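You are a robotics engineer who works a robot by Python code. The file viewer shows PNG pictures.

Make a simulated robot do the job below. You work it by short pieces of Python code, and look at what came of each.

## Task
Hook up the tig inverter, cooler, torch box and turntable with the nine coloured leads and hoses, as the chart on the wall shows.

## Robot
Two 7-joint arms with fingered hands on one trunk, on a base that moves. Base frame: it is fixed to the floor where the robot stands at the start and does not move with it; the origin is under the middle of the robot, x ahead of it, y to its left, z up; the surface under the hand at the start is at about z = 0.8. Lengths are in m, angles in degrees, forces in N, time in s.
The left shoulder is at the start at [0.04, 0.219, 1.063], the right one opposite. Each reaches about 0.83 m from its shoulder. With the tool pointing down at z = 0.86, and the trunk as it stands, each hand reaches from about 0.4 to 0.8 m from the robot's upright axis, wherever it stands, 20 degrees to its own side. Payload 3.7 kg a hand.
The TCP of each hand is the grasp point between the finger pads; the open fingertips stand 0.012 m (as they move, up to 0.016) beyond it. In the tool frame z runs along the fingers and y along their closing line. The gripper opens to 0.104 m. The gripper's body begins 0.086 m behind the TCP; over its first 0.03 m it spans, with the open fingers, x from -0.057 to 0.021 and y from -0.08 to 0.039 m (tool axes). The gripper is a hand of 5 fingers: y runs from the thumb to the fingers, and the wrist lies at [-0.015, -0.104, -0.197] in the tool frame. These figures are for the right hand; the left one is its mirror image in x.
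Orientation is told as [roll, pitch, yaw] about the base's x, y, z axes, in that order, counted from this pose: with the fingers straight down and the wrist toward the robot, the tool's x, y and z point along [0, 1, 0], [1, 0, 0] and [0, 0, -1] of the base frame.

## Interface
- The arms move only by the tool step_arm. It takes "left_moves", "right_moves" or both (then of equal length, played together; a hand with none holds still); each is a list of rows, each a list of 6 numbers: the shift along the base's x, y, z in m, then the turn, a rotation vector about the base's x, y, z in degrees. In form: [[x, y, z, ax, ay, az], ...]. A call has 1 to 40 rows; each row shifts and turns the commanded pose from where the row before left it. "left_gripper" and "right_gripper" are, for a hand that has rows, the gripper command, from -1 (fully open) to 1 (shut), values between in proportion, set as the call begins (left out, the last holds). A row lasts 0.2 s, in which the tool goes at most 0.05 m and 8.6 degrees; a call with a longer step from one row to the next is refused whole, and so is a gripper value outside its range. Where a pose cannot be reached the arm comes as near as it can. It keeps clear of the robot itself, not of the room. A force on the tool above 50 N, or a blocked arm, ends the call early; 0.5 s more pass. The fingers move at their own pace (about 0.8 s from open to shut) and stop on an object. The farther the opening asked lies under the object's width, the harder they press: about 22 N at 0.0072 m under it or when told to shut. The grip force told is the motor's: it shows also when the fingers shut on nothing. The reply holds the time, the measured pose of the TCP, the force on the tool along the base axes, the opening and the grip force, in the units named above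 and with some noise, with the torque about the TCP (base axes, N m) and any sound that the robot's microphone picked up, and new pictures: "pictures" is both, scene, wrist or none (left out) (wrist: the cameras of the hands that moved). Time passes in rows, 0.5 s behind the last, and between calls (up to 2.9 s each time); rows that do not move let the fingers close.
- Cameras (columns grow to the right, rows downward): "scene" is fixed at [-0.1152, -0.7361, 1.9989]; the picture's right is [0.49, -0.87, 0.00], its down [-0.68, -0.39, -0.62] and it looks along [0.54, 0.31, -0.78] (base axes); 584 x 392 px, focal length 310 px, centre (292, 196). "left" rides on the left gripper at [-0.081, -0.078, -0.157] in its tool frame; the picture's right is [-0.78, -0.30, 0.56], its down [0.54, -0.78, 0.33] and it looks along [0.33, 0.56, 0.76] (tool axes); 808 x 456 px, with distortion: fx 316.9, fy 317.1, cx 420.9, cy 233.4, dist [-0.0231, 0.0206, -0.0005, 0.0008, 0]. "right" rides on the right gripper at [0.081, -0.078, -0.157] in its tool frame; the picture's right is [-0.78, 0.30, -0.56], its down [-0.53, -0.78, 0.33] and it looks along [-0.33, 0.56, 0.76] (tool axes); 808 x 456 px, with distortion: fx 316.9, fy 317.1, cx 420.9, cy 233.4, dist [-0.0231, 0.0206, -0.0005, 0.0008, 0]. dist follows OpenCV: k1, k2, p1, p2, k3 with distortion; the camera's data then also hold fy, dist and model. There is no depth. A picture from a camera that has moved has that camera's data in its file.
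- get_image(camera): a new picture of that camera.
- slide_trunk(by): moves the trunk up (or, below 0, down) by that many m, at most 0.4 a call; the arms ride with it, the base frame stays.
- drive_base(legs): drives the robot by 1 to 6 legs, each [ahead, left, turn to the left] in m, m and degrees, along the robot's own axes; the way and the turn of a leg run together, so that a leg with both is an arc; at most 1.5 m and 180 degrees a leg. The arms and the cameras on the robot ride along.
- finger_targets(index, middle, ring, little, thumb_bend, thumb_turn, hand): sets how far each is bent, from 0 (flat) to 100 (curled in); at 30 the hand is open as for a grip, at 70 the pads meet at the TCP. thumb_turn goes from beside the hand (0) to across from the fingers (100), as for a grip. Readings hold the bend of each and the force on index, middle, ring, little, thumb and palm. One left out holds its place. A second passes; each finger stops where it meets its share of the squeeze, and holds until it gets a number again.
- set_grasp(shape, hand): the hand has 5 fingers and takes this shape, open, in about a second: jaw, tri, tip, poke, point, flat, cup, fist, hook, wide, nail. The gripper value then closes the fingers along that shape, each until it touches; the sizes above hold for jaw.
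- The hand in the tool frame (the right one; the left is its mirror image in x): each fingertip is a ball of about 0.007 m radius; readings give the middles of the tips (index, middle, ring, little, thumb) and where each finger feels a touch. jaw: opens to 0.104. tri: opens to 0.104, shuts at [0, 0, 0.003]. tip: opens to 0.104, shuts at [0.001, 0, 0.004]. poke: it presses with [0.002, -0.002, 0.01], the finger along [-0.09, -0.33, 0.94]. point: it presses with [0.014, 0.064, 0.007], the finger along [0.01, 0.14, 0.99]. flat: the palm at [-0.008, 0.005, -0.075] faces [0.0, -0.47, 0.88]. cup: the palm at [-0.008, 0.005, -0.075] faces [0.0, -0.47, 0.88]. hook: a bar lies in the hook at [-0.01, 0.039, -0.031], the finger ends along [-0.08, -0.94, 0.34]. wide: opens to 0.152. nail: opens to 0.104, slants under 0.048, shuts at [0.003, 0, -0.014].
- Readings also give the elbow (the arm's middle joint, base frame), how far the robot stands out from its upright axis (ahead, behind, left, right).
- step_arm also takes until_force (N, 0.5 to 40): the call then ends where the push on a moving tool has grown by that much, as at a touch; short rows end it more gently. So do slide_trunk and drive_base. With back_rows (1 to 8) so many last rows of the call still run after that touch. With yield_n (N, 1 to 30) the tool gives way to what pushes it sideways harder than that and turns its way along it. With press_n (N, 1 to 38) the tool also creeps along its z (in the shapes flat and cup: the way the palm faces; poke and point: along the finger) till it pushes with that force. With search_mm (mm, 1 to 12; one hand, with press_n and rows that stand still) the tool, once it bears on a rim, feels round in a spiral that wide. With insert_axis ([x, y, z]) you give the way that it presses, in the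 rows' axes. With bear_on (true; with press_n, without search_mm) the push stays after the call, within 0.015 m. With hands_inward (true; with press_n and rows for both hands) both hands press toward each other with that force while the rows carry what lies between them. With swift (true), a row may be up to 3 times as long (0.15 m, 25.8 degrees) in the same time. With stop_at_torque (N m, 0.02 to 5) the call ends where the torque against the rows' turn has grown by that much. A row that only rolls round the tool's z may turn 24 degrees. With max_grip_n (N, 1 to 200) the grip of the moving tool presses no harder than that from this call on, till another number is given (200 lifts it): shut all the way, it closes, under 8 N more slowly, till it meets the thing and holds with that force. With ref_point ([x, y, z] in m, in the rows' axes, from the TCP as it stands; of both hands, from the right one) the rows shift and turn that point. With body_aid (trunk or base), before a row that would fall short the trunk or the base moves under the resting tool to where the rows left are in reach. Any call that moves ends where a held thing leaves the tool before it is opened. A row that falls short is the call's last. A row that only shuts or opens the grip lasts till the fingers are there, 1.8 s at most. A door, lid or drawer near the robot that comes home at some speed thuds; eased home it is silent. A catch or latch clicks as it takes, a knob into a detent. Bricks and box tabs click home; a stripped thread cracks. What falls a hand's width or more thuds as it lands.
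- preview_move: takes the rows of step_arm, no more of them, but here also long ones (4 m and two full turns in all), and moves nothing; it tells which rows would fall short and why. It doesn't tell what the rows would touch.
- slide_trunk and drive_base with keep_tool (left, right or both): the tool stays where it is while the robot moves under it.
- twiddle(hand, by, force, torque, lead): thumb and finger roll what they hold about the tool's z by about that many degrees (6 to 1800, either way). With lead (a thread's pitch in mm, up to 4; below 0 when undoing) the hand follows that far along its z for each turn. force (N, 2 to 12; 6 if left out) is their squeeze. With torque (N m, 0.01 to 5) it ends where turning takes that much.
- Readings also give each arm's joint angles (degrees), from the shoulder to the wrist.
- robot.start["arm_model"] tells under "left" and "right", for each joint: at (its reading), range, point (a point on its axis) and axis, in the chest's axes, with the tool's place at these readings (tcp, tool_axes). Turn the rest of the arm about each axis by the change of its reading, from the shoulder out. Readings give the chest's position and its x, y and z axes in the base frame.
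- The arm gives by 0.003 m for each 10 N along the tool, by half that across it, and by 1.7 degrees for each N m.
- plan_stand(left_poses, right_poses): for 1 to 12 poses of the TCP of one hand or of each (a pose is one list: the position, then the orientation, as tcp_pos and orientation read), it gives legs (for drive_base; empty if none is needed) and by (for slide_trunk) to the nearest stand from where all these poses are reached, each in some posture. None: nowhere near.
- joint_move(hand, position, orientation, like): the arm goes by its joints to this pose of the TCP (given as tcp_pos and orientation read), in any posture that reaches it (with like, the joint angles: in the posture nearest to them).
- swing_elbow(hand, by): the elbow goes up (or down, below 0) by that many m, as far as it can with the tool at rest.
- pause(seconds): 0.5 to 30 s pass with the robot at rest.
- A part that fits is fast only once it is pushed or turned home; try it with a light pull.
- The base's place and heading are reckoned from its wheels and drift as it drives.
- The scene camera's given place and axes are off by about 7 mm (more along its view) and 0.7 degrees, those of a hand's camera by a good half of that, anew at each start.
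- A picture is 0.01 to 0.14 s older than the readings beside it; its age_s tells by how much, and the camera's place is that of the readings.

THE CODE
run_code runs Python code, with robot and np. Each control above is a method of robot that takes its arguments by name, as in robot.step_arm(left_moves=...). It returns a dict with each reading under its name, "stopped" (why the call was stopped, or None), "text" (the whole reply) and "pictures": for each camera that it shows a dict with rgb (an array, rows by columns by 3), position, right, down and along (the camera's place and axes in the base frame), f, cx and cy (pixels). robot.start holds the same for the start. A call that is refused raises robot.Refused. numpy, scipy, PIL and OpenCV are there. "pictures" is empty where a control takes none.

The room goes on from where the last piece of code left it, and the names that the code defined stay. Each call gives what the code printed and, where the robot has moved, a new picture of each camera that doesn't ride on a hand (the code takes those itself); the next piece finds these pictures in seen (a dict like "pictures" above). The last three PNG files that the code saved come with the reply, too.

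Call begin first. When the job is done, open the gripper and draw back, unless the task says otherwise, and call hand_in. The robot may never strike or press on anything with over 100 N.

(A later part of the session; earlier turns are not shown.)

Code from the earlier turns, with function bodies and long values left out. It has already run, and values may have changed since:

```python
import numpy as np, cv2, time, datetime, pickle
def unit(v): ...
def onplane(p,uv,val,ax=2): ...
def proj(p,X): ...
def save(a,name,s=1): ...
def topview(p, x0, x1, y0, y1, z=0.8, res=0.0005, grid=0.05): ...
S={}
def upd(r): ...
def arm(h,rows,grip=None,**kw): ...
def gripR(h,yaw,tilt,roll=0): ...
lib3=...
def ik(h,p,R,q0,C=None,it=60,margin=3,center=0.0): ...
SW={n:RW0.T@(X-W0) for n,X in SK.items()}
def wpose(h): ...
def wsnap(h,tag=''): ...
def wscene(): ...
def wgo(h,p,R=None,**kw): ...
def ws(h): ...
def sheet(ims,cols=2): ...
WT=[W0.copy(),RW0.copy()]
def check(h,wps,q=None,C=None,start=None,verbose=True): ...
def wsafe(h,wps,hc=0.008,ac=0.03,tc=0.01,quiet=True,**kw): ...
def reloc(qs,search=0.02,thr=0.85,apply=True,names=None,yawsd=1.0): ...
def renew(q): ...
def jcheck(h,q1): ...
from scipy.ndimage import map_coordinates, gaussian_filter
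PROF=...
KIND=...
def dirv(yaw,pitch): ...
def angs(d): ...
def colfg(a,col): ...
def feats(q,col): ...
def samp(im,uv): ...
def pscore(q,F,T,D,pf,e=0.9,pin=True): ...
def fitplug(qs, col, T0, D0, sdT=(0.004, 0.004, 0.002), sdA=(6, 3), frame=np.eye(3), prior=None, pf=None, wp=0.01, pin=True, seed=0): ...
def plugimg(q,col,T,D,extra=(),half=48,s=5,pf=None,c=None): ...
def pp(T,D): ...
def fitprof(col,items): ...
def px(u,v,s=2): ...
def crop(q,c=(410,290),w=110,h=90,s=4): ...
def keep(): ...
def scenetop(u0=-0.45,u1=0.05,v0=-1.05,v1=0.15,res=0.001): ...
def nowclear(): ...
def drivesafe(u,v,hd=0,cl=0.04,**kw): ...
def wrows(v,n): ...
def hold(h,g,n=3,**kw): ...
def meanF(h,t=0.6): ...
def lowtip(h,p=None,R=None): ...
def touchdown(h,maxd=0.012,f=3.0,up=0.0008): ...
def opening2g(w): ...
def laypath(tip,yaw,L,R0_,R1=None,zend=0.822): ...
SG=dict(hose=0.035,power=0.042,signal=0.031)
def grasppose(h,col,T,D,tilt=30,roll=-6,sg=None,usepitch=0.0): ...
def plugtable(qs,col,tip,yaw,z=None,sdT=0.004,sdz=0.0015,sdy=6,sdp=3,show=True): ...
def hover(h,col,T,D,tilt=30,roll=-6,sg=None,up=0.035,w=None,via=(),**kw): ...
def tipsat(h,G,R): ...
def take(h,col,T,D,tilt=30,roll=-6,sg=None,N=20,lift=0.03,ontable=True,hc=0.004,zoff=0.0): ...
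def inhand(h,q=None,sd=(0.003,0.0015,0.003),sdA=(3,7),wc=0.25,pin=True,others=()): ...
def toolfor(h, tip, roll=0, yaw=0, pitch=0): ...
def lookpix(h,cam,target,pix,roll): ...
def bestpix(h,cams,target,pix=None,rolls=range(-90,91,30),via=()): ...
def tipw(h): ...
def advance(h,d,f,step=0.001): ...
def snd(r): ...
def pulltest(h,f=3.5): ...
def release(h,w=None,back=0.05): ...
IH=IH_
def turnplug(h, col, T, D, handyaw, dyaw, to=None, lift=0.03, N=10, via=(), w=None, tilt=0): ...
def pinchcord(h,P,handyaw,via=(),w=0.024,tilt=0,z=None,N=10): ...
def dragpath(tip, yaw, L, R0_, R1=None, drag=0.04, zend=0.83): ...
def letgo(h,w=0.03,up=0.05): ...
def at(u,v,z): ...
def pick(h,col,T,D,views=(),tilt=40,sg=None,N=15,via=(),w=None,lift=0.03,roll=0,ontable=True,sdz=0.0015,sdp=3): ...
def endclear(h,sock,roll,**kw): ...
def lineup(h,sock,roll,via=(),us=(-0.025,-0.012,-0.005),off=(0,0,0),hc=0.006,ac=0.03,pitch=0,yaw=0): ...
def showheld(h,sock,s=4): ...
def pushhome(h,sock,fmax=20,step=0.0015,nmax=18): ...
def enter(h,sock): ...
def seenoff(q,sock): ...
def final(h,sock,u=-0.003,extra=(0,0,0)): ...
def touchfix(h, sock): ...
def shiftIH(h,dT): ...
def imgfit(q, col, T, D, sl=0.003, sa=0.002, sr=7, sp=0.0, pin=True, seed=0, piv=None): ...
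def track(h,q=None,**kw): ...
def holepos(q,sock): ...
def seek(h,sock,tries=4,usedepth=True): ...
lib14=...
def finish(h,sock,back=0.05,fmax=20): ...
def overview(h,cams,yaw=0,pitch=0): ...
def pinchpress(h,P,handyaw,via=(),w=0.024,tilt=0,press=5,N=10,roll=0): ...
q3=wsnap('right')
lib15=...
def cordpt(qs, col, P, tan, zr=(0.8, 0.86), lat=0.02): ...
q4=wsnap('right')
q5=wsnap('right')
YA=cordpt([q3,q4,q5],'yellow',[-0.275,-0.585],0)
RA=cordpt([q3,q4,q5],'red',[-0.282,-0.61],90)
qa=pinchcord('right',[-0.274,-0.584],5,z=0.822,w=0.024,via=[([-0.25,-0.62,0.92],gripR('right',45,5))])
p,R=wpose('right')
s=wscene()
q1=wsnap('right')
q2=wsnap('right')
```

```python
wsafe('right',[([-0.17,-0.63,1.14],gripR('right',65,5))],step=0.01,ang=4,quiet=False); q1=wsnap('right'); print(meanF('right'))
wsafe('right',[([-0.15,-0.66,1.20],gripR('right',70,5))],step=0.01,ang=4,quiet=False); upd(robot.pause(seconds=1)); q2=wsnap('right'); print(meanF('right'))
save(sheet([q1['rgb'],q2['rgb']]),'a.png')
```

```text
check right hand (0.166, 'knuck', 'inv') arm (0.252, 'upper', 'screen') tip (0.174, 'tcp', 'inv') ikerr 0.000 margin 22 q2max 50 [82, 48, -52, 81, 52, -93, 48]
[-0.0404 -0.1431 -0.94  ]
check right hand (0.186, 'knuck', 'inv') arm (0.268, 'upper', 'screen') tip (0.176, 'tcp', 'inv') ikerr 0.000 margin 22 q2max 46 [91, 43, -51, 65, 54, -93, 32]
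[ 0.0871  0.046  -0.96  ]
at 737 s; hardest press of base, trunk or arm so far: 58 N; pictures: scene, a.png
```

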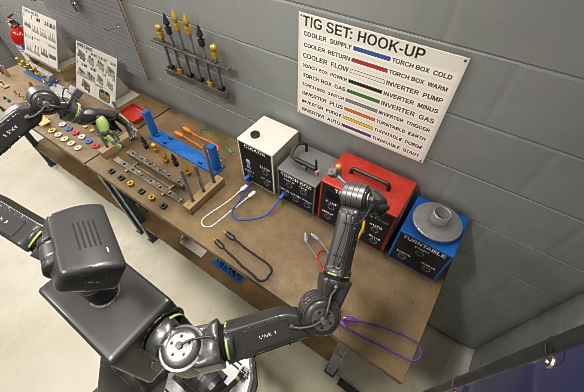

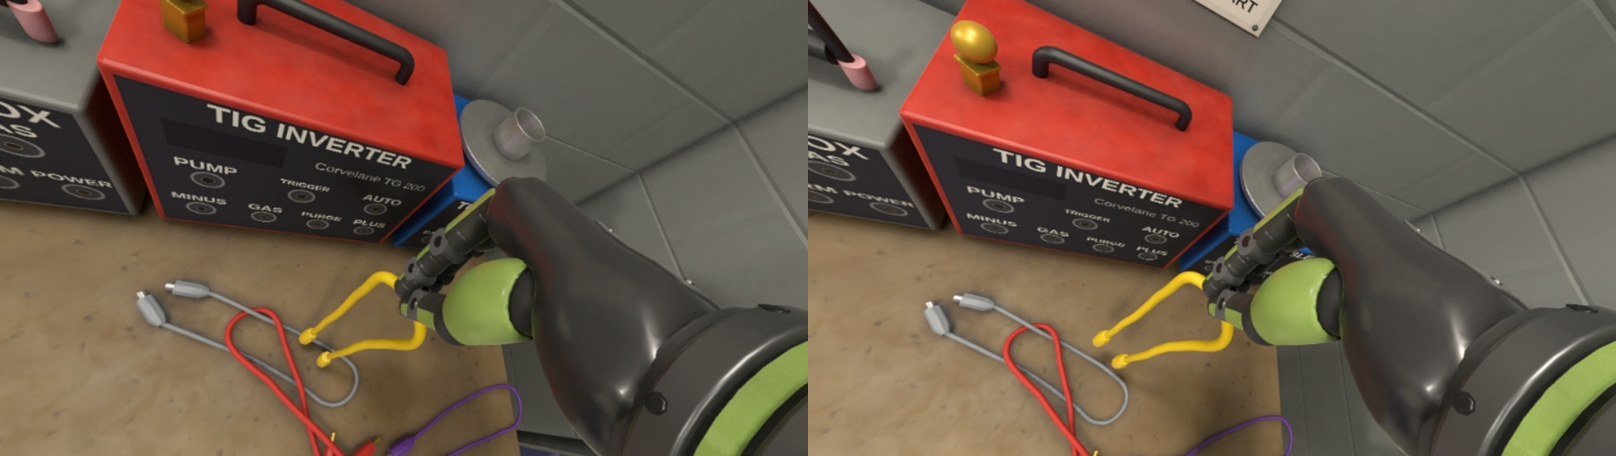

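```python
RL=gripR('right',100,0)
w=dragpath([-0.085,-0.775],12,0.30,RL,drag=0.035,zend=0.83)
c=check('right',[(w[0][0]+[0,0,0.05],w[0][1])]+w)
wsafe('right',[(w[0][0]+[0,0,0.04],w[0][1])],step=0.015,ang=5); upd(robot.pause(seconds=2)); q1=wsnap('right')
wsafe('right',w[:4],step=0.012); q2=wsnap('right')
save(sheet([q1['rgb'],q2['rgb']]),'a.png')
```

```text
check right hand (0.059, 'curl', 'table') arm (0.03, 'fore', 'screen') tip (0.019, 'tcp', 'table') ikerr 0.109 margin 1 q2max 52 [54, 52, -29, 3, 97, -70, -80]
PREVIEW: right hand would fall short: row 7, 8, 9, 10, 11 (row 7: the arm is stretched; short by 0.007 m and 1.0 degrees; no clear posture reaches the last pose from here; it does with the base 0.2 m ahead and 0.0 to the left; with body_aid the robot looks for a place from which the rows are in reach)
right fingertips at the last pose, as now bent (base frame): [[0.577, -0.741, 1.149], [0.583, -0.756, 1.147], [0.577, -0.774, 1.218], [0.577, -0.787, 1.222], [0.57, -0.75, 1.148]]
Traceback (most recent call last):
  File "code94", line 5, in <module>
    wsafe('right',[(w[0][0]+[0,0,0.04],w[0][1])],step=0.015,ang=5); upd(robot.pause(seconds=2)); q1=wsnap('right')
    ~~~~~^^^^^^^^^^^^^^^^^^^^^^^^^^^^^^^^^^^^^^^^^^^^^^^^^^^^^^^^^
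RuntimeError: not in reach
at 741 s; hardest press of base, trunk or arm so far: 58 N; pictures: scene
```

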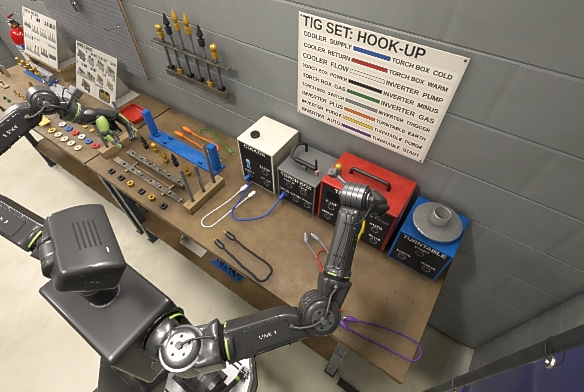

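```python
upd(robot.swing_elbow(hand='right',by=-0.07))
drivesafe(-0.74,-0.37,0)
RL=gripR('right',95,0)
w=dragpath([-0.085,-0.775],12,0.30,RL,drag=0.035,zend=0.83)
c=check('right',[(w[0][0]+[0,0,0.05],w[0][1])]+w)
wsafe('right',[(w[0][0]+[0,0,0.04],w[0][1])],step=0.015,ang=5); upd(robot.pause(seconds=2)); q1=wsnap('right')
wsafe('right',w[:4],step=0.012); q2=wsnap('right'); ws('right')
save(sheet([q1['rgb'],q2['rgb']]),'a.png')
```

```text
drive clearance (0.153, 'right tcp', 'inv')
base [-0.737 -0.373  0.401]
check right hand (0.059, 'curl', 'table') arm (0.141, 'fore', 'screen') tip (0.019, 'tcp', 'table') ikerr 0.000 margin 11 q2max 38 [-8, 23, 39, 108, 44, -82, -30]
right w [-0.2813 -0.8175  1.0013] F [-0.1  0.2  0.1] T [-0.03, 0.01, -0.01] open 0.0001 ff [0.1, 0.1, 0.1, 0.0, 0.0, 0.0] q [22, 40, 21, 105, 46, -101, -9] elb [-0.589 -0.798  0.997]
at 759 s; hardest press of base, trunk or arm so far: 58 N; pictures: scene, a.png
```

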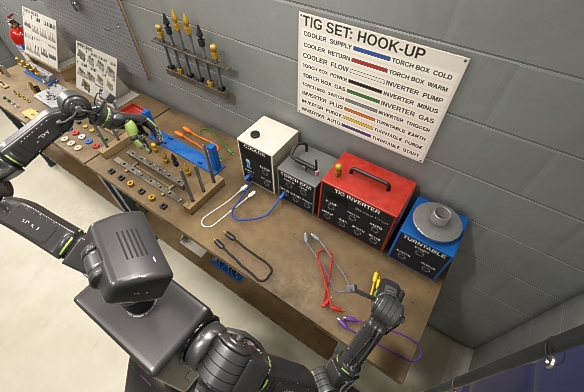

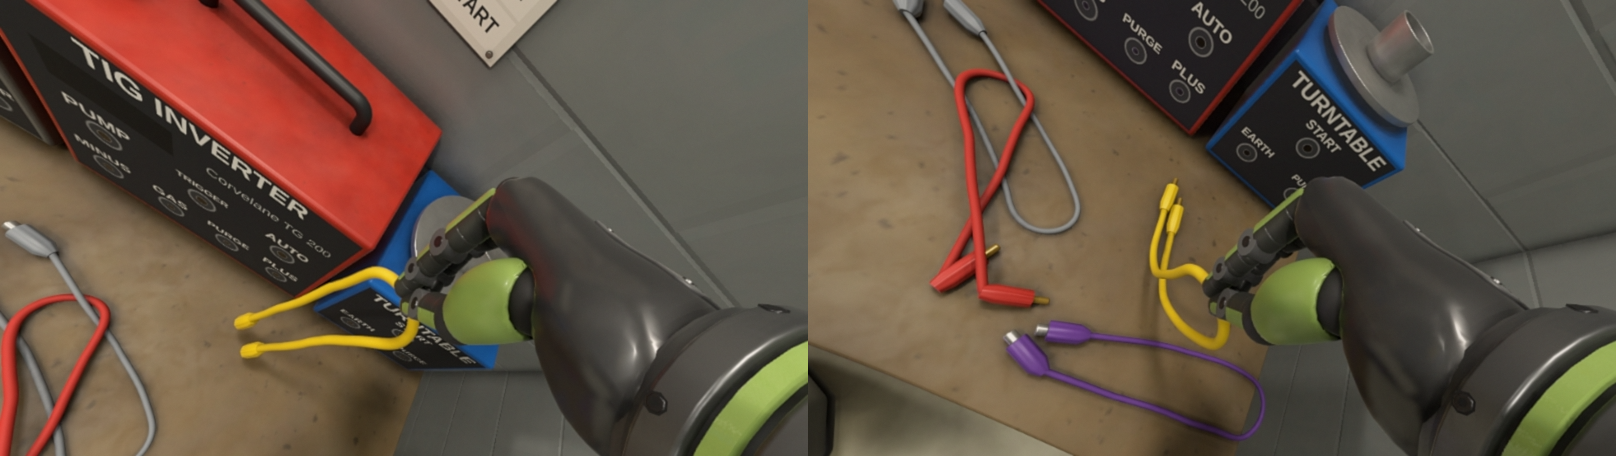

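```python
wsafe('right',[w[2],w[1],(w[0][0]+[-0.03,0,0.03],w[0][1])],step=0.015); upd(robot.pause(seconds=2.5)); q1=wsnap('right'); s=wscene(); print(q1['wtcp'][0])
for z in [0.87,0.89]: print(onplane(q1,(243,322),z),onplane(q1,(250,351),z))
save(sheet([q1['rgb'],crop(s,c=(380,265),w=57,h=57,s=4)]),'a.png')
```

```text
[-0.084  -0.7703  1.1434]
[-0.1041 -0.7059  0.87  ] [-0.1267 -0.732   0.87  ]
[-0.1072 -0.7054  0.89  ] [-0.1287 -0.7303  0.89  ]
at 767 s; hardest press of base, trunk or arm so far: 58 N; pictures: scene, a.png
```

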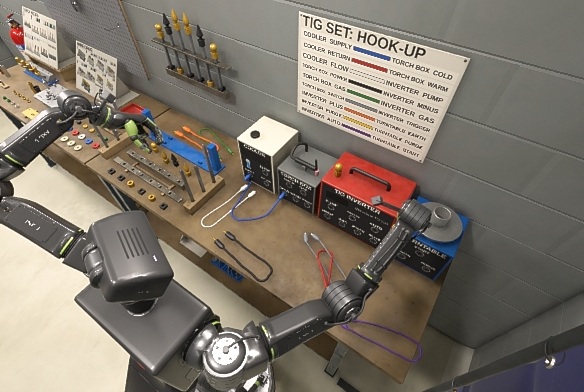

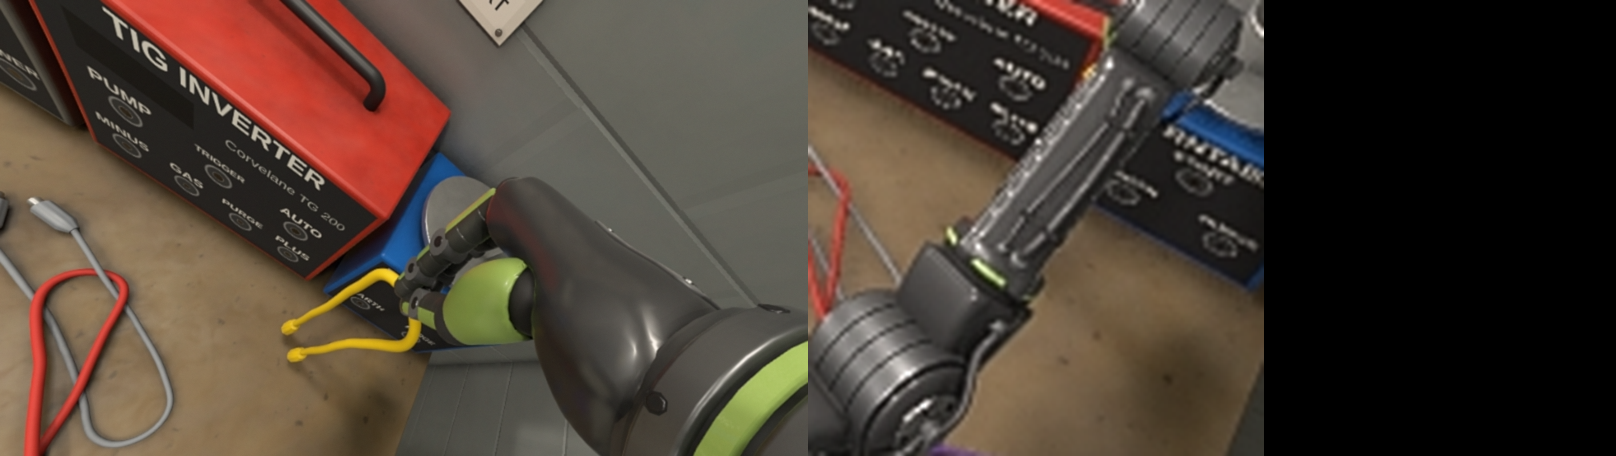

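```python
RL=gripR('right',135,0)
w=dragpath([-0.095,-0.76],8,0.30,RL,R1=gripR('right',105,0),drag=0.03,zend=0.83)
w=[(p,RL) for p,_ in w[:3]]+[(p,gripR('right',y,0)) for (p,_),y in zip(w[3:],[130,120,110,105])]
c=check('right',[(w[0][0]+[0,0,0.03],w[0][1])]+w)
wsafe('right',[(w[0][0]+[-0.01,0,0.025],w[0][1])],step=0.008,ang=2.5); upd(robot.pause(seconds=4)); q1=wsnap('right')
wsafe('right',w[:4],step=0.012); q2=wsnap('right'); ws('right')
save(sheet([q1['rgb'],q2['rgb']]),'a.png')
```

```text
check right hand (0.059, 'curl', 'table') arm (-0.024, 'fore', 'screen') tip (0.019, 'tcp', 'table') ikerr 0.194 margin 1 q2max 46 [49, 46, -15, 3, 87, -78, -84]
PREVIEW: right hand would fall short: row 1, 2, 3 (row 1: the arm is stretched; short by 0.008 m and 2.0 degrees; another posture of the arm reaches the last pose; with body_aid the robot looks for a place from which the rows are in reach)
right fingertips at the last pose, as now bent (base frame): [[0.323, -0.746, 0.999], [0.335, -0.757, 0.997], [0.339, -0.776, 1.068], [0.345, -0.786, 1.072], [0.323, -0.756, 0.999]]
Traceback (most recent call last):
  File "code97", line 7, in <module>
    wsafe('right',w[:4],step=0.012); q2=wsnap('right'); ws('right')
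    ~~~~~^^^^^^^^^^^^^^^^^^^^^^^^^^
RuntimeError: not in reach
at 779 s; hardest press of base, trunk or arm so far: 58 N; pictures: scene
```

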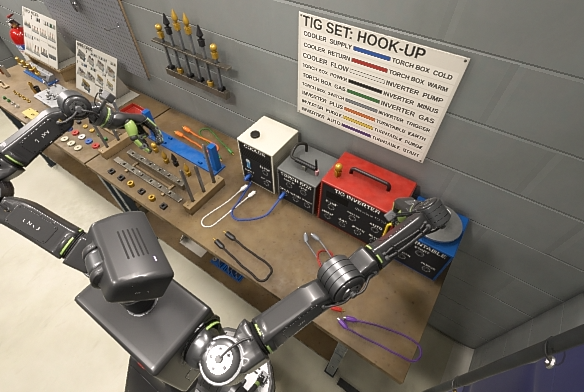

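```python
lib3+=r'''
_ik=ik
def ik(h,p,R,q0,C=None,it=60,margin=3,center=0.0):
    q,e,pts=_ik(h,p,R,q0,C,it,margin,center)
    if e>0.002 and q[3]<15:
        q1=np.array(q0,float); q1[3]=30; r=_ik(h,p,R,q1,C,it*2,margin,center)
        if r[1]<e: return r
    return q,e,pts
'''
open('lib3.py','w').write(lib3); exec(lib3)
ws('right'); w[0]=(np.array([-0.09,-0.758,1.115]),RL)
c=check('right',w)
wsafe('right',w[:4],step=0.012); q2=wsnap('right'); ws('right')
save(sheet([q1['rgb'],q2['rgb']]),'a.png')
```

```text
right w [-0.0776 -0.7571  1.1389] F [ 0.1 -0.2  0.1] T [-0.01, -0.01, 0.0] open 0.0001 ff [0.1, 0.0, 0.0, 0.0, 0.1, 0.0] q [100, 24, -12, 6, 40, -86, -59] elb [-0.417 -0.714  1.28 ]
check right hand (0.059, 'curl', 'table') arm (0.132, 'fore', 'screen') tip (0.019, 'tcp', 'table') ikerr 0.001 margin 2 q2max 38 [-6, 17, 41, 111, 45, -90, -41]
right w [-0.2994 -0.7877  1.0025] F [-0.7 -0.6 -0.2] T [-0.03, -0.04, -0.01] open 0.0001 ff [0.1, 0.0, 0.0, 0.0, 0.0, 0.0] q [20, 52, 13, 98, 76, -95, -33] elb [-0.617 -0.847  1.043]
at 787 s; hardest press of base, trunk or arm so far: 58 N; pictures: scene, a.png
```

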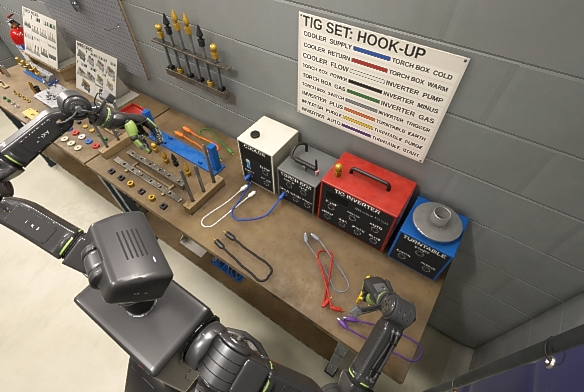

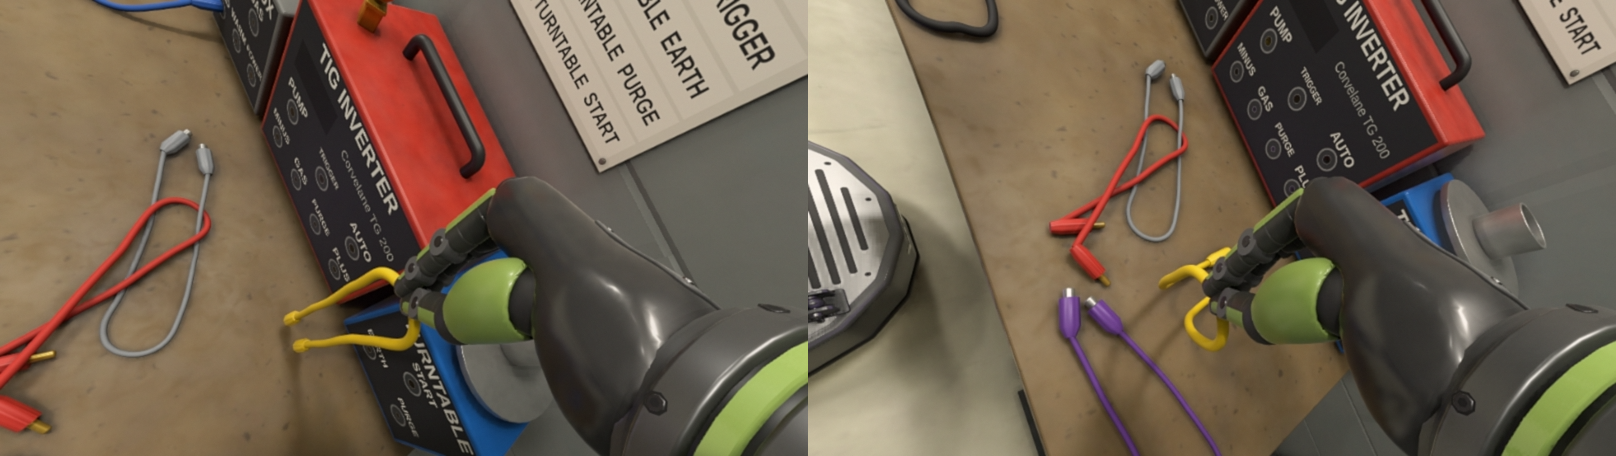

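```python
wsafe('right',[([-0.335,-0.80,0.93],gripR('right',120,0)),([-0.36,-0.81,0.87],gripR('right',110,0)),([-0.365,-0.815,0.84],gripR('right',105,0))],step=0.012,quiet=False)
letgo('right',0.032,0.06); upd(robot.set_grasp(shape='tip',hand='right')); hold('right',opening2g(0.03),2)
wsafe('right',[([-0.20,-0.84,0.94],gripR('right',70,10))],quiet=False); qb=wsnap('right'); reloc([qb]); qb=renew(qb); ws('right')
save(topview(qb,-0.40,0.0,-0.95,-0.55,z=0.808,res=0.0005),'a.png')
```

```text
check right hand (0.069, 'curl', 'table') arm (0.129, 'fore', 'screen') tip (0.029, 'tcp', 'table') ikerr 0.000 margin 21 q2max 51 [-12, 35, 29, 106, 56, -75, -28]
check right hand (0.132, 'curl', 'table') arm (0.14, 'fore', 'screen') tip (0.093, 'tcp', 'table') ikerr 0.000 margin 32 q2max 40 [27, 38, 10, 86, 35, -82, 12]
reloc n=5 rms 0.07 px  du -0.2 dv -0.9 mm yaw -0.09 dz -1.0 ['EARTH', 'IPURGE', 'PLUS', 'START', 'TPURGE']
right w [-0.198  -0.8383  0.9397] F [ 0.2 -0.4  0. ] T [-0.02, -0.02, 0.01] open 0.0279 ff [0.0, 0.0, 0.0, 0.0, 0.0, 0.0] q [27, 38, 10, 87, 34, -82, 14] elb [-0.567 -0.79   1.003]
at 799 s; hardest press of base, trunk or arm so far: 58 N; pictures: scene, a.png
```

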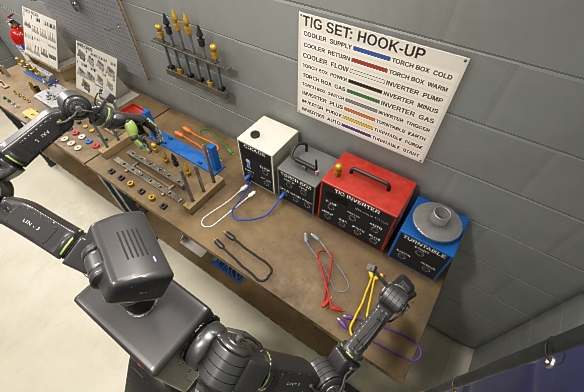

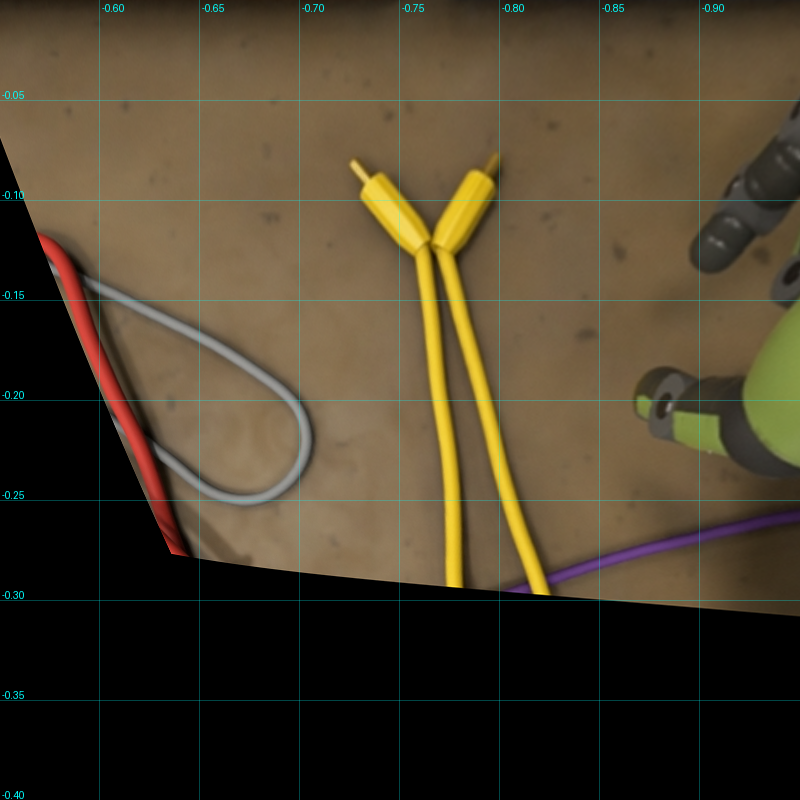

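```python
SG.update(hose=0.033,power=0.042,signal=0.027)
TB,DB=plugtable([qb],'yellow',[-0.077,-0.799],-30); TA,DA=plugtable([qb],'yellow',[-0.081,-0.727],40)
ims=pick('right','yellow',TB,DB,[qb],tilt=42,w=0.026,via=[([-0.15,-0.80,0.89],gripR('right',20,30))],N=18)
for ro in [0,15,30]: print(ro,endclear('right','TPURGE',ro))
save(sheet(ims,3),'a.png')
```

```text
yellow tip [-0.0772 -0.7983  0.8071] yaw -30.6 pitch -1.8 score 0.99
yellow tip [-0.0814 -0.726   0.8092] yaw 39.7 pitch 0.9 score 1.19
check right hand (0.044, 'knuck', 'table') arm (0.118, 'fore', 'table') tip (0.035, 'tcp', 'table') ikerr 0.000 margin 22 q2max 36 [43, -1, 10, 49, -59, -77, 134]
right w [-0.1064 -0.7807  0.8469] F [0.5 0.4 0. ] T [-0.01, 0.01, 0.02] open 0.0252 ff [0.1, 0.0, 0.0, 0.0, 0.0, 0.0] q [42, 6, -6, 50, -45, -83, 139] elb [-0.473 -0.62   0.994]
refit tip [-0.0773 -0.799   0.8085] yaw -31.0 pitch -2.1 0.75
STOPPED: stopped in row 7 (right hand): the force on the tool changed by as much as was asked; the commanded pose now lies on the row's line, as far along as the tool got
touch True tips low [0.8044 0.8364 0.8061]
right w [-0.108  -0.78    0.8139] F [-0.5  0.3  1.5] T [0.02, 0.0, 0.0] open 0.0063 ff [10.1, 0.1, 0.0, 0.1, 11.6, 0.0] q [44, 5, -6, 41, -46, -79, 145] elb [-0.467 -0.619  0.998]
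tips [[-0.0003, 0.0111, 0.0048], [-0.0086, -0.0023, -0.0521], [0.001, -0.0137, 0.0045]]
right w [-0.106  -0.7817  0.843 ] F [ 0.  -0.4  0.2] T [-0.01, 0.01, 0.01] open 0.0065 ff [10.1, 0.0, 0.0, 0.1, 10.2, 0.1] q [43, 6, -6, 48, -45, -83, 140] elb [-0.47  -0.62   0.995]
inhand [ 0.0239 -0.002   0.0278] tilt 44.0 skew -1.3 moved mm [ 0.7 -2.2 -0.4] score 0.79 gaps [13.6 40.4 13.4] s [32.5 83.2 34.7] | world tip [-0.0758 -0.7995  0.8388] yaw -30.1 pitch -1.9
0 (0.032, 'thumb', 'turn')
15 (0.032, 'thumb', 'turn')
30 (0.032, 'thumb', 'turn')
at 811 s; hardest press of base, trunk or arm so far: 58 N; pictures: scene, a.png
```

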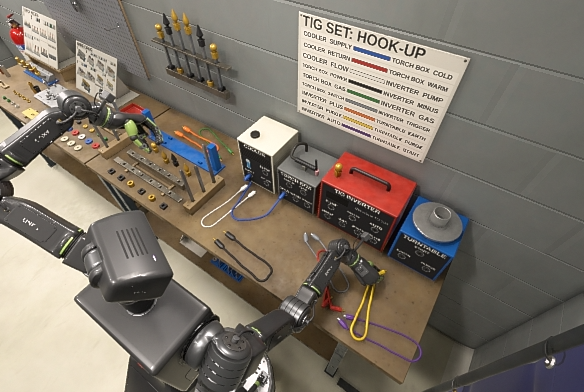

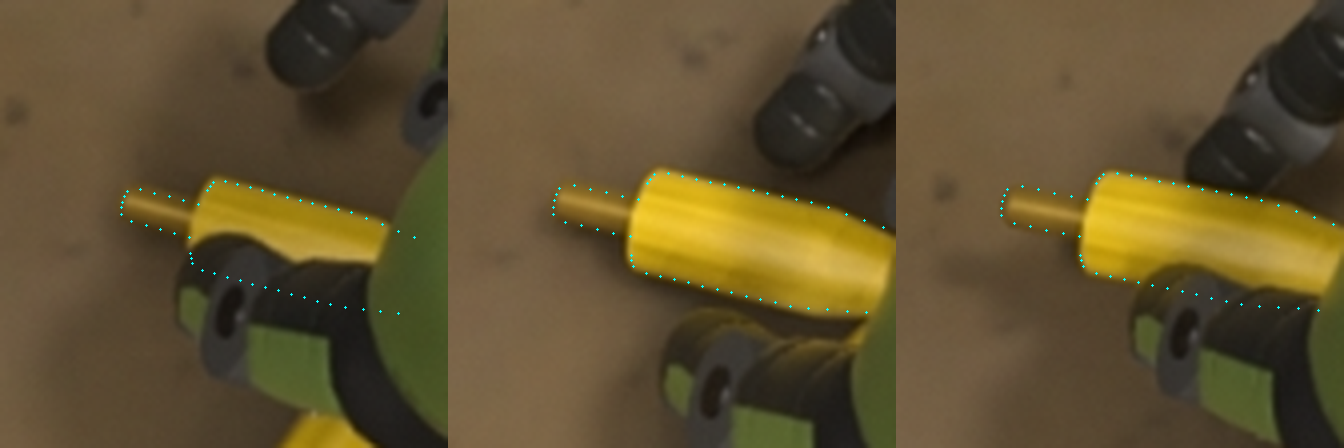

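```python
lib14+=r'''
def approach(h,sock,roll,via=(),hc=0.006,ac=0.03):
    col=IH[h]['col']; ims=[]
    for k,u in enumerate((-0.022,-0.008)):
        tp,tR=toolfor(h,SW[sock]+[u,0,0],roll=roll)
        wsafe(h,(list(via) if k==0 else [])+[(tp,tR)],step=0.012 if k==0 else 0.005,ang=4,quiet=k>0,hc=hc,ac=ac)
        q,T,D,s,mv=track(h,sl=0.004,sa=0.003,sr=9)
        q,T,D=inhand(h,q,sd=(0.001,0.001,0.002),sdA=(3,4))
        q,T,D,s,mv=track(h,q,sl=0.001,sa=0.001,sr=2)
        e=endclear(h,sock,roll); print('   tip off mm',((T-SW[sock])*1e3).round(1),'fit %.2f'%s,'end clearance',e)
        if k==0: ims.append(plugimg(q,col,T,D,extra=[SW[sock]],half=48,s=4))
    if e[0]<0.003: raise RuntimeError('no room at the end: %s'%(e,))
    tp,tR=toolfor(h,SW[sock]+[-0.005,0,0],roll=roll); wgo(h,tp,tR,step=0.004,ang=3)
    return ims
def plugin(h,sock,roll,via=(),N=22,tries=4,**kw):
    ims=approach(h,sock,roll,via,**kw); ok,i2=seek(h,sock,tries); ims+=i2; ws(h)
    if ok:
        hold(h,1,2,max_grip_n=N); ws(h)
        ok,im=finish(h,sock,fmax=24); ims.append(im)
    save(sheet(ims[-5:],5),'a.png'); return ok
'''
open('lib14.py','w').write(lib14); exec(lib14)
ok=plugin('right','TPURGE',15,via=[toolfor('right',[-0.07,-0.87,0.87],roll=10,yaw=-10)])
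```

```text
check right hand (0.047, 'knuck', 'table') arm (0.13, 'fore', 'table') tip (0.039, 'tcp', 'table') ikerr 0.000 margin 31 q2max 26 [50, 26, 5, 34, -2, -46, 94]
inhand [ 0.0229 -0.0014  0.0302] tilt 45.2 skew -1.5 moved mm [-0.9  1.   2.3] score 0.70 gaps [13.1 41.1 12.7] s [33.5 85.  35.5] | world tip [-0.0233 -0.9204  0.8565] yaw 0.5 pitch -1.2
   tip off mm [-23.3   1.1  -3.5] fit 0.70 end clearance (0.034, 'thumb', 'turn')
inhand [ 0.0227 -0.0012  0.0306] tilt 45.5 skew -1.3 moved mm [-0.2  0.1  0.4] score 0.82 gaps [13.1 41.1 12.8] s [33.6 85.4 35.7] | world tip [-0.0081 -0.9236  0.8596] yaw 0.4 pitch -0.6
   tip off mm [-8.1 -2.  -0.4] fit 0.82 end clearance (0.035, 'thumb', 'turn')
  try 0: off mm [-7.  -0.5 -0.5] yaw -0.2 pitch 0.0 fit 0.80 moved 0.0 ring 0.82
  try 0: off mm [-3.5 -0.   0.7] yaw -1.1 pitch 0.4 fit 0.79 moved 0.2 ring 0.70
STOPPED: stopped in row 7 (right hand): the force on the tool changed by as much as was asked; the commanded pose now lies on the row's line, as far along as the tool got
  stopped at u 1.5 F -2.2; 3 mm more: u 2.7 F -5.7
  touch: off mm [0.5 0.9 5. ] depth fix -6.0 grazing 0.44 fit 0.68
  try 1: off mm [-2.1 -1.4  6.4] yaw -1.9 pitch 10.5 fit 0.74 moved 3.5 ring 0.67
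  try 1: off mm [-4.2  2.2  0. ] yaw 0.6 pitch 10.1 fit 0.77 moved 1.6 ring 0.73
  try 1: off mm [-3.   0.3 -0.3] yaw 0.4 pitch 10.1 fit 0.73 moved 0.0 ring 0.72
STOPPED: stopped in row 8 (right hand): the force on the tool changed by as much as was asked; the commanded pose now lies on the row's line, as far along as the tool got
  stopped at u 2.4 F -1.1; 3 mm more: u 3.7 F -1.0
  touch: off mm [ 0.  -1.  -2.9] depth fix 4.6 grazing 0.44 fit 0.70
  try 2: off mm [-5.3 -0.6 -2.9] yaw -3.9 pitch 3.3 fit 0.77 moved 2.1 ring 0.84
  try 2: off mm [-2.7 -0.2 -1.1] yaw -3.4 pitch 3.3 fit 0.84 moved 0.3 ring 0.72
  try 2: off mm [-3.7  1.7  0.9] yaw -0.6 pitch 2.8 fit 0.85 moved 1.8 ring 0.68
  in: u 3.8 F [-0.2 -0.4 -0.9]
right w [-0.0323 -0.9225  0.8633] F [ 0.1  0.5 -1.3] T [-0.01, 0.0, -0.04] open 0.0059 ff [9.9, 0.0, 0.1, 0.0, 9.3, 0.1] q [68, 25, 8, 1, -18, -28, 100] elb [-0.425 -0.729  1.13 ]
right w [-0.0324 -0.9227  0.8633] F [-0.8 -0.7 -0.8] T [-0.02, 0.02, -0.01] open 0.0049 ff [11.0, 0.0, 0.1, 0.1, 10.5, 0.0] q [68, 25, 8, 1, -18, -28, 100] elb [-0.427 -0.727  1.128]
STOPPED: stopped in row 3 (right hand): the held thing left the tool; the commanded pose is now the measured one
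push [(5.7, -1.0), (5.7, -1.1), (5.7, -1.1), (6.5, -0.9)] side [-1.6 -0.7]
NO SNAP
at 846 s; hardest press of base, trunk or arm so far: 58 N; pictures: scene, a.png
```

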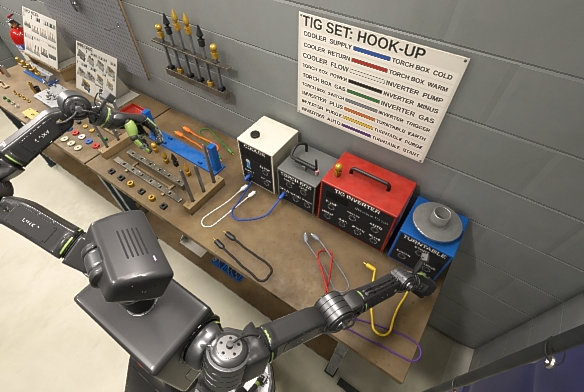

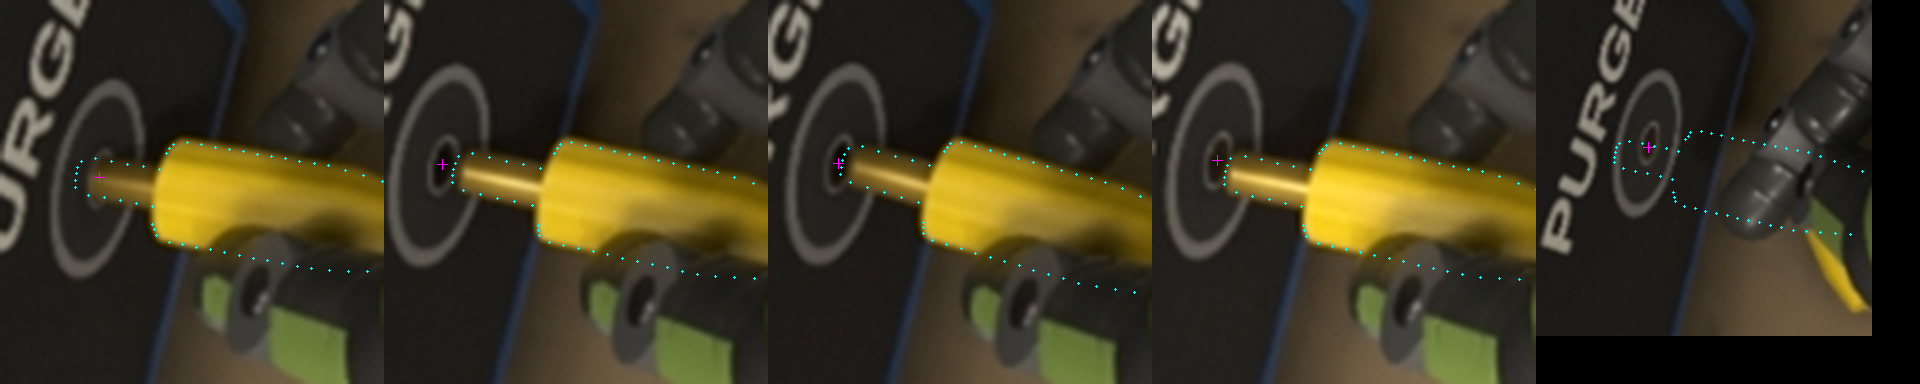

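```python
hold('right',opening2g(0.03),2); p,R=wpose('right')
wsafe('right',[(p+[-0.04,0.01,0.05],R),([-0.20,-0.80,0.95],gripR('right',50,15))],quiet=False); ws('right')
drivesafe(-0.685,-0.47,0); qb=wsnap('right'); reloc([qb]); qb=renew(qb); ws('right'); print(nowclear())
save(topview(qb,-0.36,0.0,-1.02,-0.62,z=0.808,res=0.0005),'a.png')
```

```text
check right hand (0.055, 'thumb', 'turn') arm (0.15, 'fore', 'turn') tip (0.03, 'tcp', 'turn') ikerr 0.000 margin 26 q2max 38 [24, 39, 3, 98, 25, -85, 45]
right w [-0.1987 -0.8018  0.9487] F [-0.1 -0.7 -0.3] T [-0.05, 0.02, 0.0] open 0.028 ff [0.1, 0.0, 0.0, 0.0, 0.0, 0.0] q [24, 37, 4, 98, 24, -86, 43] elb [-0.578 -0.78   0.991]
drive clearance (0.108, 'right upper', 'screen')
base [-0.689 -0.474 -0.112]
reloc n=4 rms 0.08 px  du 0.4 dv -1.0 mm yaw 0.09 dz 0.1 ['EARTH', 'PLUS', 'START', 'TPURGE']
right w [-0.1512 -0.9029  0.9488] F [-0.2 -0.   0.4] T [-0.02, -0.01, 0.0] open 0.028 ff [0.1, 0.0, 0.1, 0.1, 0.0, 0.0] q [24, 37, 4, 98, 23, -86, 43] elb [-0.53  -0.879  0.99 ]
{'left': ((0.425, 'fore', 'rod3'), (0.304, 'knuck', 'rod3')), 'right': ((0.108, 'upper', 'screen'), (0.115, 'wrist', 'screen'))}
at 853 s; hardest press of base, trunk or arm so far: 58 N; pictures: scene, a.png
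```

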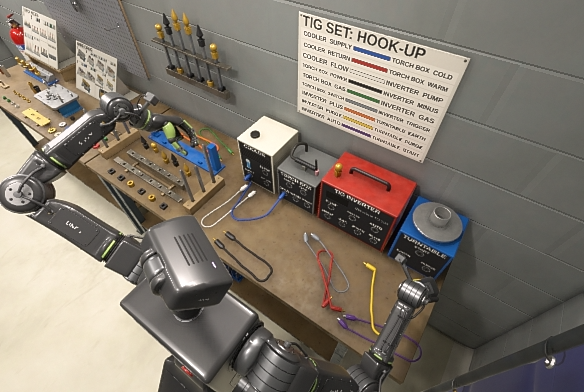

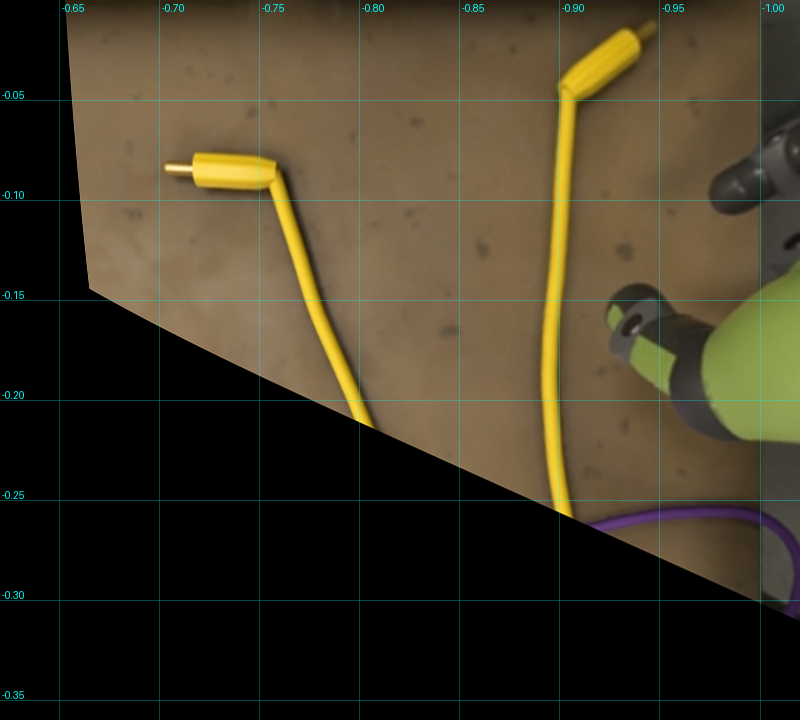

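```python
PROF['gas']=[0.015,0.0025,0.008,0.026,0.012,0.0063,0.0045]; KIND.update(yellow='gas',green='gas'); SG['gas']=0.033
lib15+=r'''
KIND.update(yellow='gas',green='gas'); SG.update(hose=0.033,gas=0.033,power=0.042,signal=0.027)
def shape(h,s,w=0.03):
    if S[h+'_shape']!=s: upd(robot.set_grasp(shape=s,hand=h))
    hold(h,opening2g(w),2)
def take(h,col,T,D,tilt=40,roll=-2,sg=None,N=16,lift=0.03,ontable=True,hc=0.003,zoff=0.0):
    G,R=grasppose(h,col,T,D,tilt,roll,sg); idx=[0,2] if S[h+'_shape']=='tip' else [0,1,2]
    low=lowtip(h,G,R)[idx].min()
    if ontable: G[2]+=0.8075-low
    else: G[2]+=max(zoff-0.0015,0.803-low)
    wsafe(h,[(G+[0,0,0.012],R),(G,R)],step=0.008,tc=-1,hc=hc)
    if ontable:
        for k in range(3):
            touchdown(h,0.011 if k==0 else 0.005,f=3,up=0)
            if lowtip(h)[idx].min()<0.8032: break
        arm(h,wrows([0,0,-0.001],1)+[[0]*6]*2); print('pressed',lowtip(h)[idx],(np.array(S[h+'_mean force'])@WT[1]).round(1))
    qa=wsnap(h,'pregrasp')
    hold(h,1,4,max_grip_n=N); ws(h); print('tips',np.array(S[h+'_fingertips'])[[0,1,4]][idx].tolist())
    p,R=wpose(h); IH[h]=dict(col=col,T=R.T@(T-p),D=R.T@D)
    if lift: wgo(h,p+[0,0,lift],R,step=0.008); ws(h)
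    return qa
def seek(h,sock,tries=4,usedepth=True):
    col=IH[h]['col']; pf=PROF[KIND[col]]; ims=[]
    for k in range(tries):
        for j in range(4):
            q,T,D,s,mv=track(h); H,sc=holepos(q,sock); e=H+[-0.003,0,0]-T
            print('  try %d: off mm'%k,((T-H)*1e3).round(1),'yaw %.1f pitch %.1f'%angs(D),'fit %.2f moved %.1f ring %.2f'%(s,mv*1e3,sc))
            if np.linalg.norm(e[1:])<0.0008 and abs(e[0])<0.003 or j==3: break
            if np.linalg.norm(e)>0.016 or s<0.3: print('  far off'); ims.append(plugimg(q,col,T,D,extra=[H],half=48,s=4)); return False,ims
            arm(h,wrows(e/2,2))
        ims.append(plugimg(q,col,T,D,extra=[H],half=48,s=4))
        du=H[0]; hit=advance(h,0.0075+du-tipw(h)[0],3.0); F=meanF(h,0.5); keepIH=dict(IH[h])
        q,T,D,s,mv=track(h,pin=False); H,sc=holepos(q,sock); u1=T[0]-H[0]; r=unit(T-q['position']); off=T-H
        ims.append(plugimg(q,col,T,D,extra=[H],half=48,s=4)); print('  first stop: u %.1f F %.1f'%(u1*1e3,F[0]),(off*1e3).round(1))
        if u1>0.0055: return True,ims
        IH1=dict(IH[h]); n=0
        for n in range(1,5):
            arm(h,wrows([0.0015,0,0],1)+[[0]*6]*2); F2=np.array(S[h+'_mean force'])@WT[1]
            if F2[0]<-7: break
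        q2,T2,D2,s2,mv=track(h,pin=False); H2,sc=holepos(q2,sock); u2=T2[0]-H2[0]
        print('  pushed %d: u %.1f F %.1f'%(n,u2*1e3,F2[0]),((T2-H2)*1e3).round(1),'fit %.2f'%s2)
        if u2-u1>0.0018 and np.linalg.norm((T2-H2)[1:])<0.005: return True,ims+[plugimg(q2,col,T2,D2,extra=[H2],half=48,s=4)]
        IH[h]=IH1; arm(h,wrows([-0.0015,0,0],n))
        t=(H[0]-T[0])/r[0] if r[0]>0.2 and usedepth else 0; t=float(np.clip(t,-0.005,0.005))
        print('  miss: on panel mm',((T+r*t-H)*1e3).round(1),'depth fix %.1f'%(t*1e3),'grazing %.2f'%r[0])
        shiftIH(h,r*t); arm(h,wrows([-0.002,0,0],2))
    return False,ims
def reachend(h,sock,roll):
    pf=PROF[KIND[IH[h]['col']]]; w=[toolfor(h,SW[sock]+[u,0,0],roll=roll) for u in(-0.022,pf[0]+0.015)]
    c=check(h,w,verbose=False); print('   end posture',np.round(c['q']).astype(int).tolist(),'err %.3f'%c['err'])
    if c['err']>0.002 or c['q'][3]<22: raise RuntimeError('end out of reach')
def plugin(h,sock,roll,via=(),N=None,tries=4,**kw):
    reachend(h,sock,roll)
    ims=approach(h,sock,roll,via,**kw); ok,i2=seek(h,sock,tries); ims+=i2; ws(h)
    if ok:
        if N: hold(h,1,2,max_grip_n=N); ws(h)
        ok,im=finish(h,sock,fmax=24); ims.append(im)
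    save(sheet(ims[-5:],5),'a.png'); return ok
'''
open('lib15.py','w').write(lib15); exec(lib15); keep()
shape('right','tri',0.024)
qa=pinchpress('right',[-0.115,-0.9005],0,press=3)
p,R=wpose('right'); wsafe('right',[(p+[-0.005,0,0.008],R),(p+[-0.06,-0.035,0.012],R)],step=0.008,tc=0)
letgo('right',0.03,0.05); shape('right','tip')
wsafe('right',[([-0.14,-0.90,0.90],gripR('right',30,25))],quiet=False); qb=wsnap('right')
save(topview(qb,-0.25,0.0,-1.02,-0.72,z=0.808,res=0.0005),'a.png')
```

```text
check right hand (0.008, 'cam', 'turn') arm (0.095, 'fore', 'turn') tip (0.043, 'tcp', 'table') ikerr 0.000 margin 17 q2max 35 [46, 19, -12, 56, -15, -97, 83]
Traceback (most recent call last):
  File "code103", line 64, in <module>
    qa=pinchpress('right',[-0.115,-0.9005],0,press=3)
RuntimeError: too close: {'hand': (0.004, 'cam', 'turn'), 'arm': (0.09, 'fore', 'turn'), 'tip': (0.008, 'tcp', 'table'), 'err': np.float64(7.736402637039385e-06), 'margin': 20.121272992441618, 'q': array([ 44.543 ,  17.3599, -11.502 ,  51.3273, -16.3928, -92.1076,  85.3873]), 'q2': np.float64(17.979977261827123)}
at 859 s; hardest press of base, trunk or arm so far: 58 N; pictures: scene
```

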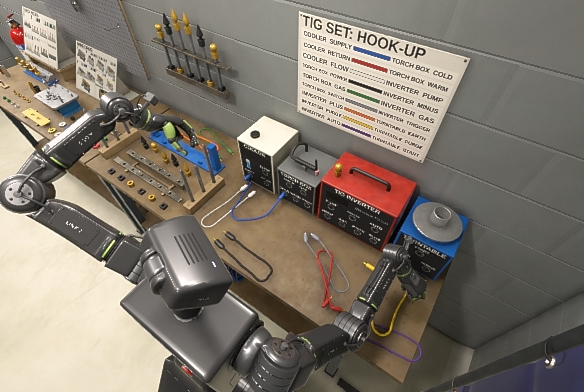

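```python
qa=pinchpress('right',[-0.137,-0.8985],0,press=3)
p,R=wpose('right'); wsafe('right',[(p+[-0.005,0,0.008],R),(p+[-0.06,-0.035,0.012],R)],step=0.008,tc=0)
letgo('right',0.03,0.05); shape('right','tip')
wsafe('right',[([-0.14,-0.90,0.90],gripR('right',30,25))],quiet=False); qb=wsnap('right')
save(topview(qb,-0.25,0.0,-1.02,-0.72,z=0.808,res=0.0005),'a.png')
```

```text
check right hand (0.019, 'cam', 'turn') arm (0.107, 'fore', 'turn') tip (0.043, 'tcp', 'table') ikerr 0.000 margin 13 q2max 19 [40, 20, -10, 66, -15, -101, 82]
STOPPED: stopped in row 8 (right hand): the force on the tool changed by as much as was asked; the commanded pose now lies on the row's line, as far along as the tool got
touch True tips low [0.8029 0.8037 0.8058]
pressed [0.8026 0.8032 0.8043]
right w [-0.135  -0.8997  0.8161] F [-0.6 -0.8  6.9] T [0.0, -0.05, -0.03] open 0.0 ff [0.1, 0.0, 0.1, 0.0, 0.0, 0.0] q [40, 18, -10, 59, -17, -96, 85] elb [-0.44  -0.783  0.993]
[[0.0085, 0.0053, 0.0052], [-0.0079, 0.0057, 0.0053], [-0.0247, -0.0066, -0.0574], [-0.0358, -0.0077, -0.0628], [0.0004, -0.0114, 0.0045]]
check right hand (0.099, 'cam', 'turn') arm (0.133, 'upper', 'table') tip (0.067, 'tcp', 'table') ikerr 0.000 margin 10 q2max 28 [18, 29, 5, 97, 8, -78, 64]
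at 876 s; hardest press of base, trunk or arm so far: 58 N; pictures: scene, a.png
```

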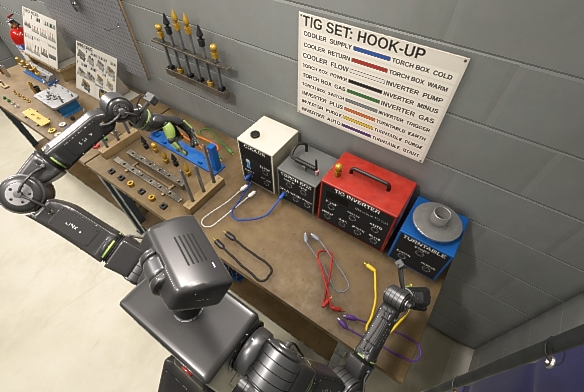

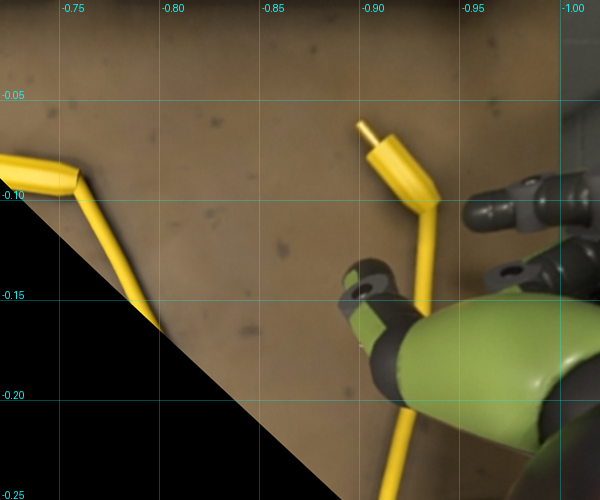

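```python
TB,DB=plugtable([qb],'yellow',[-0.061,-0.900],41)
ims=pick('right','yellow',TB,DB,[qb],tilt=40,roll=-2,N=17); save(sheet(ims,3),'b.png')
if S['right_finger forces'][0]>13:
    ok=plugin('right','TPURGE',10,via=[toolfor('right',[-0.05,-0.915,0.86],roll=5,yaw=15)])
```

```text
yellow tip [-0.0618 -0.8997  0.8081] yaw 39.7 pitch -1.2 score 1.08
check right hand (0.048, 'curl', 'table') arm (0.083, 'fore', 'screen') tip (0.036, 'tcp', 'table') ikerr 0.000 margin 46 q2max 30 [18, 30, 7, 75, 30, -44, 49]
right w [-0.0886 -0.9226  0.8453] F [-0.6  0.7 -0.2] T [-0.01, 0.01, -0.04] open 0.0317 ff [0.0, 0.0, 0.0, 0.0, 0.1, 0.0] q [18, 30, 7, 75, 30, -45, 48] elb [-0.546 -0.846  0.961]
refit tip [-0.0616 -0.8999  0.8078] yaw 39.6 pitch -2.0 0.88
STOPPED: stopped in row 9 (right hand): the force on the tool changed by as much as was asked; the commanded pose now lies on the row's line, as far along as the tool got
touch True tips low [0.8065 0.8372 0.8041]
STOPPED: stopped in row 4 (right hand): the force on the tool changed by as much as was asked; the commanded pose now lies on the row's line, as far along as the tool got
touch True tips low [0.8063 0.837  0.8036]
STOPPED: stopped in row 4 (right hand): the force on the tool changed by as much as was asked; the commanded pose now lies on the row's line, as far along as the tool got
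touch True tips low [0.8064 0.8372 0.804 ]
pressed [0.8067 0.8047] [-0.9 -0.5  3.6]
right w [-0.0898 -0.9201  0.8129] F [-0.5 -0.   0.4] T [-0.01, 0.02, 0.01] open 0.016 ff [6.0, 0.0, 0.1, 0.1, 6.7, 0.1] q [18, 28, 7, 70, 30, -38, 46] elb [-0.547 -0.839  0.958]
tips [[0.0002, 0.0144, 0.003], [0.002, -0.0123, 0.0018]]
right w [-0.0889 -0.9231  0.843 ] F [-0.   0.2 -0.4] T [0.02, 0.0, -0.03] open 0.016 ff [6.0, 0.1, 0.0, 0.1, 6.0, 0.0] q [18, 29, 8, 75, 29, -44, 48] elb [-0.548 -0.845  0.959]
inhand [ 0.0265 -0.002   0.0229] tilt 35.1 skew -4.8 moved mm [ 3.4 -3.9 -3.5] score 0.85 gaps [13.6 46.1 13.3] s [34.2 73.7 32.1] | world tip [-0.0638 -0.8998  0.8417] yaw 44.3 pitch 5.0
at 890 s; hardest press of base, trunk or arm so far: 58 N; pictures: scene, b.png
```

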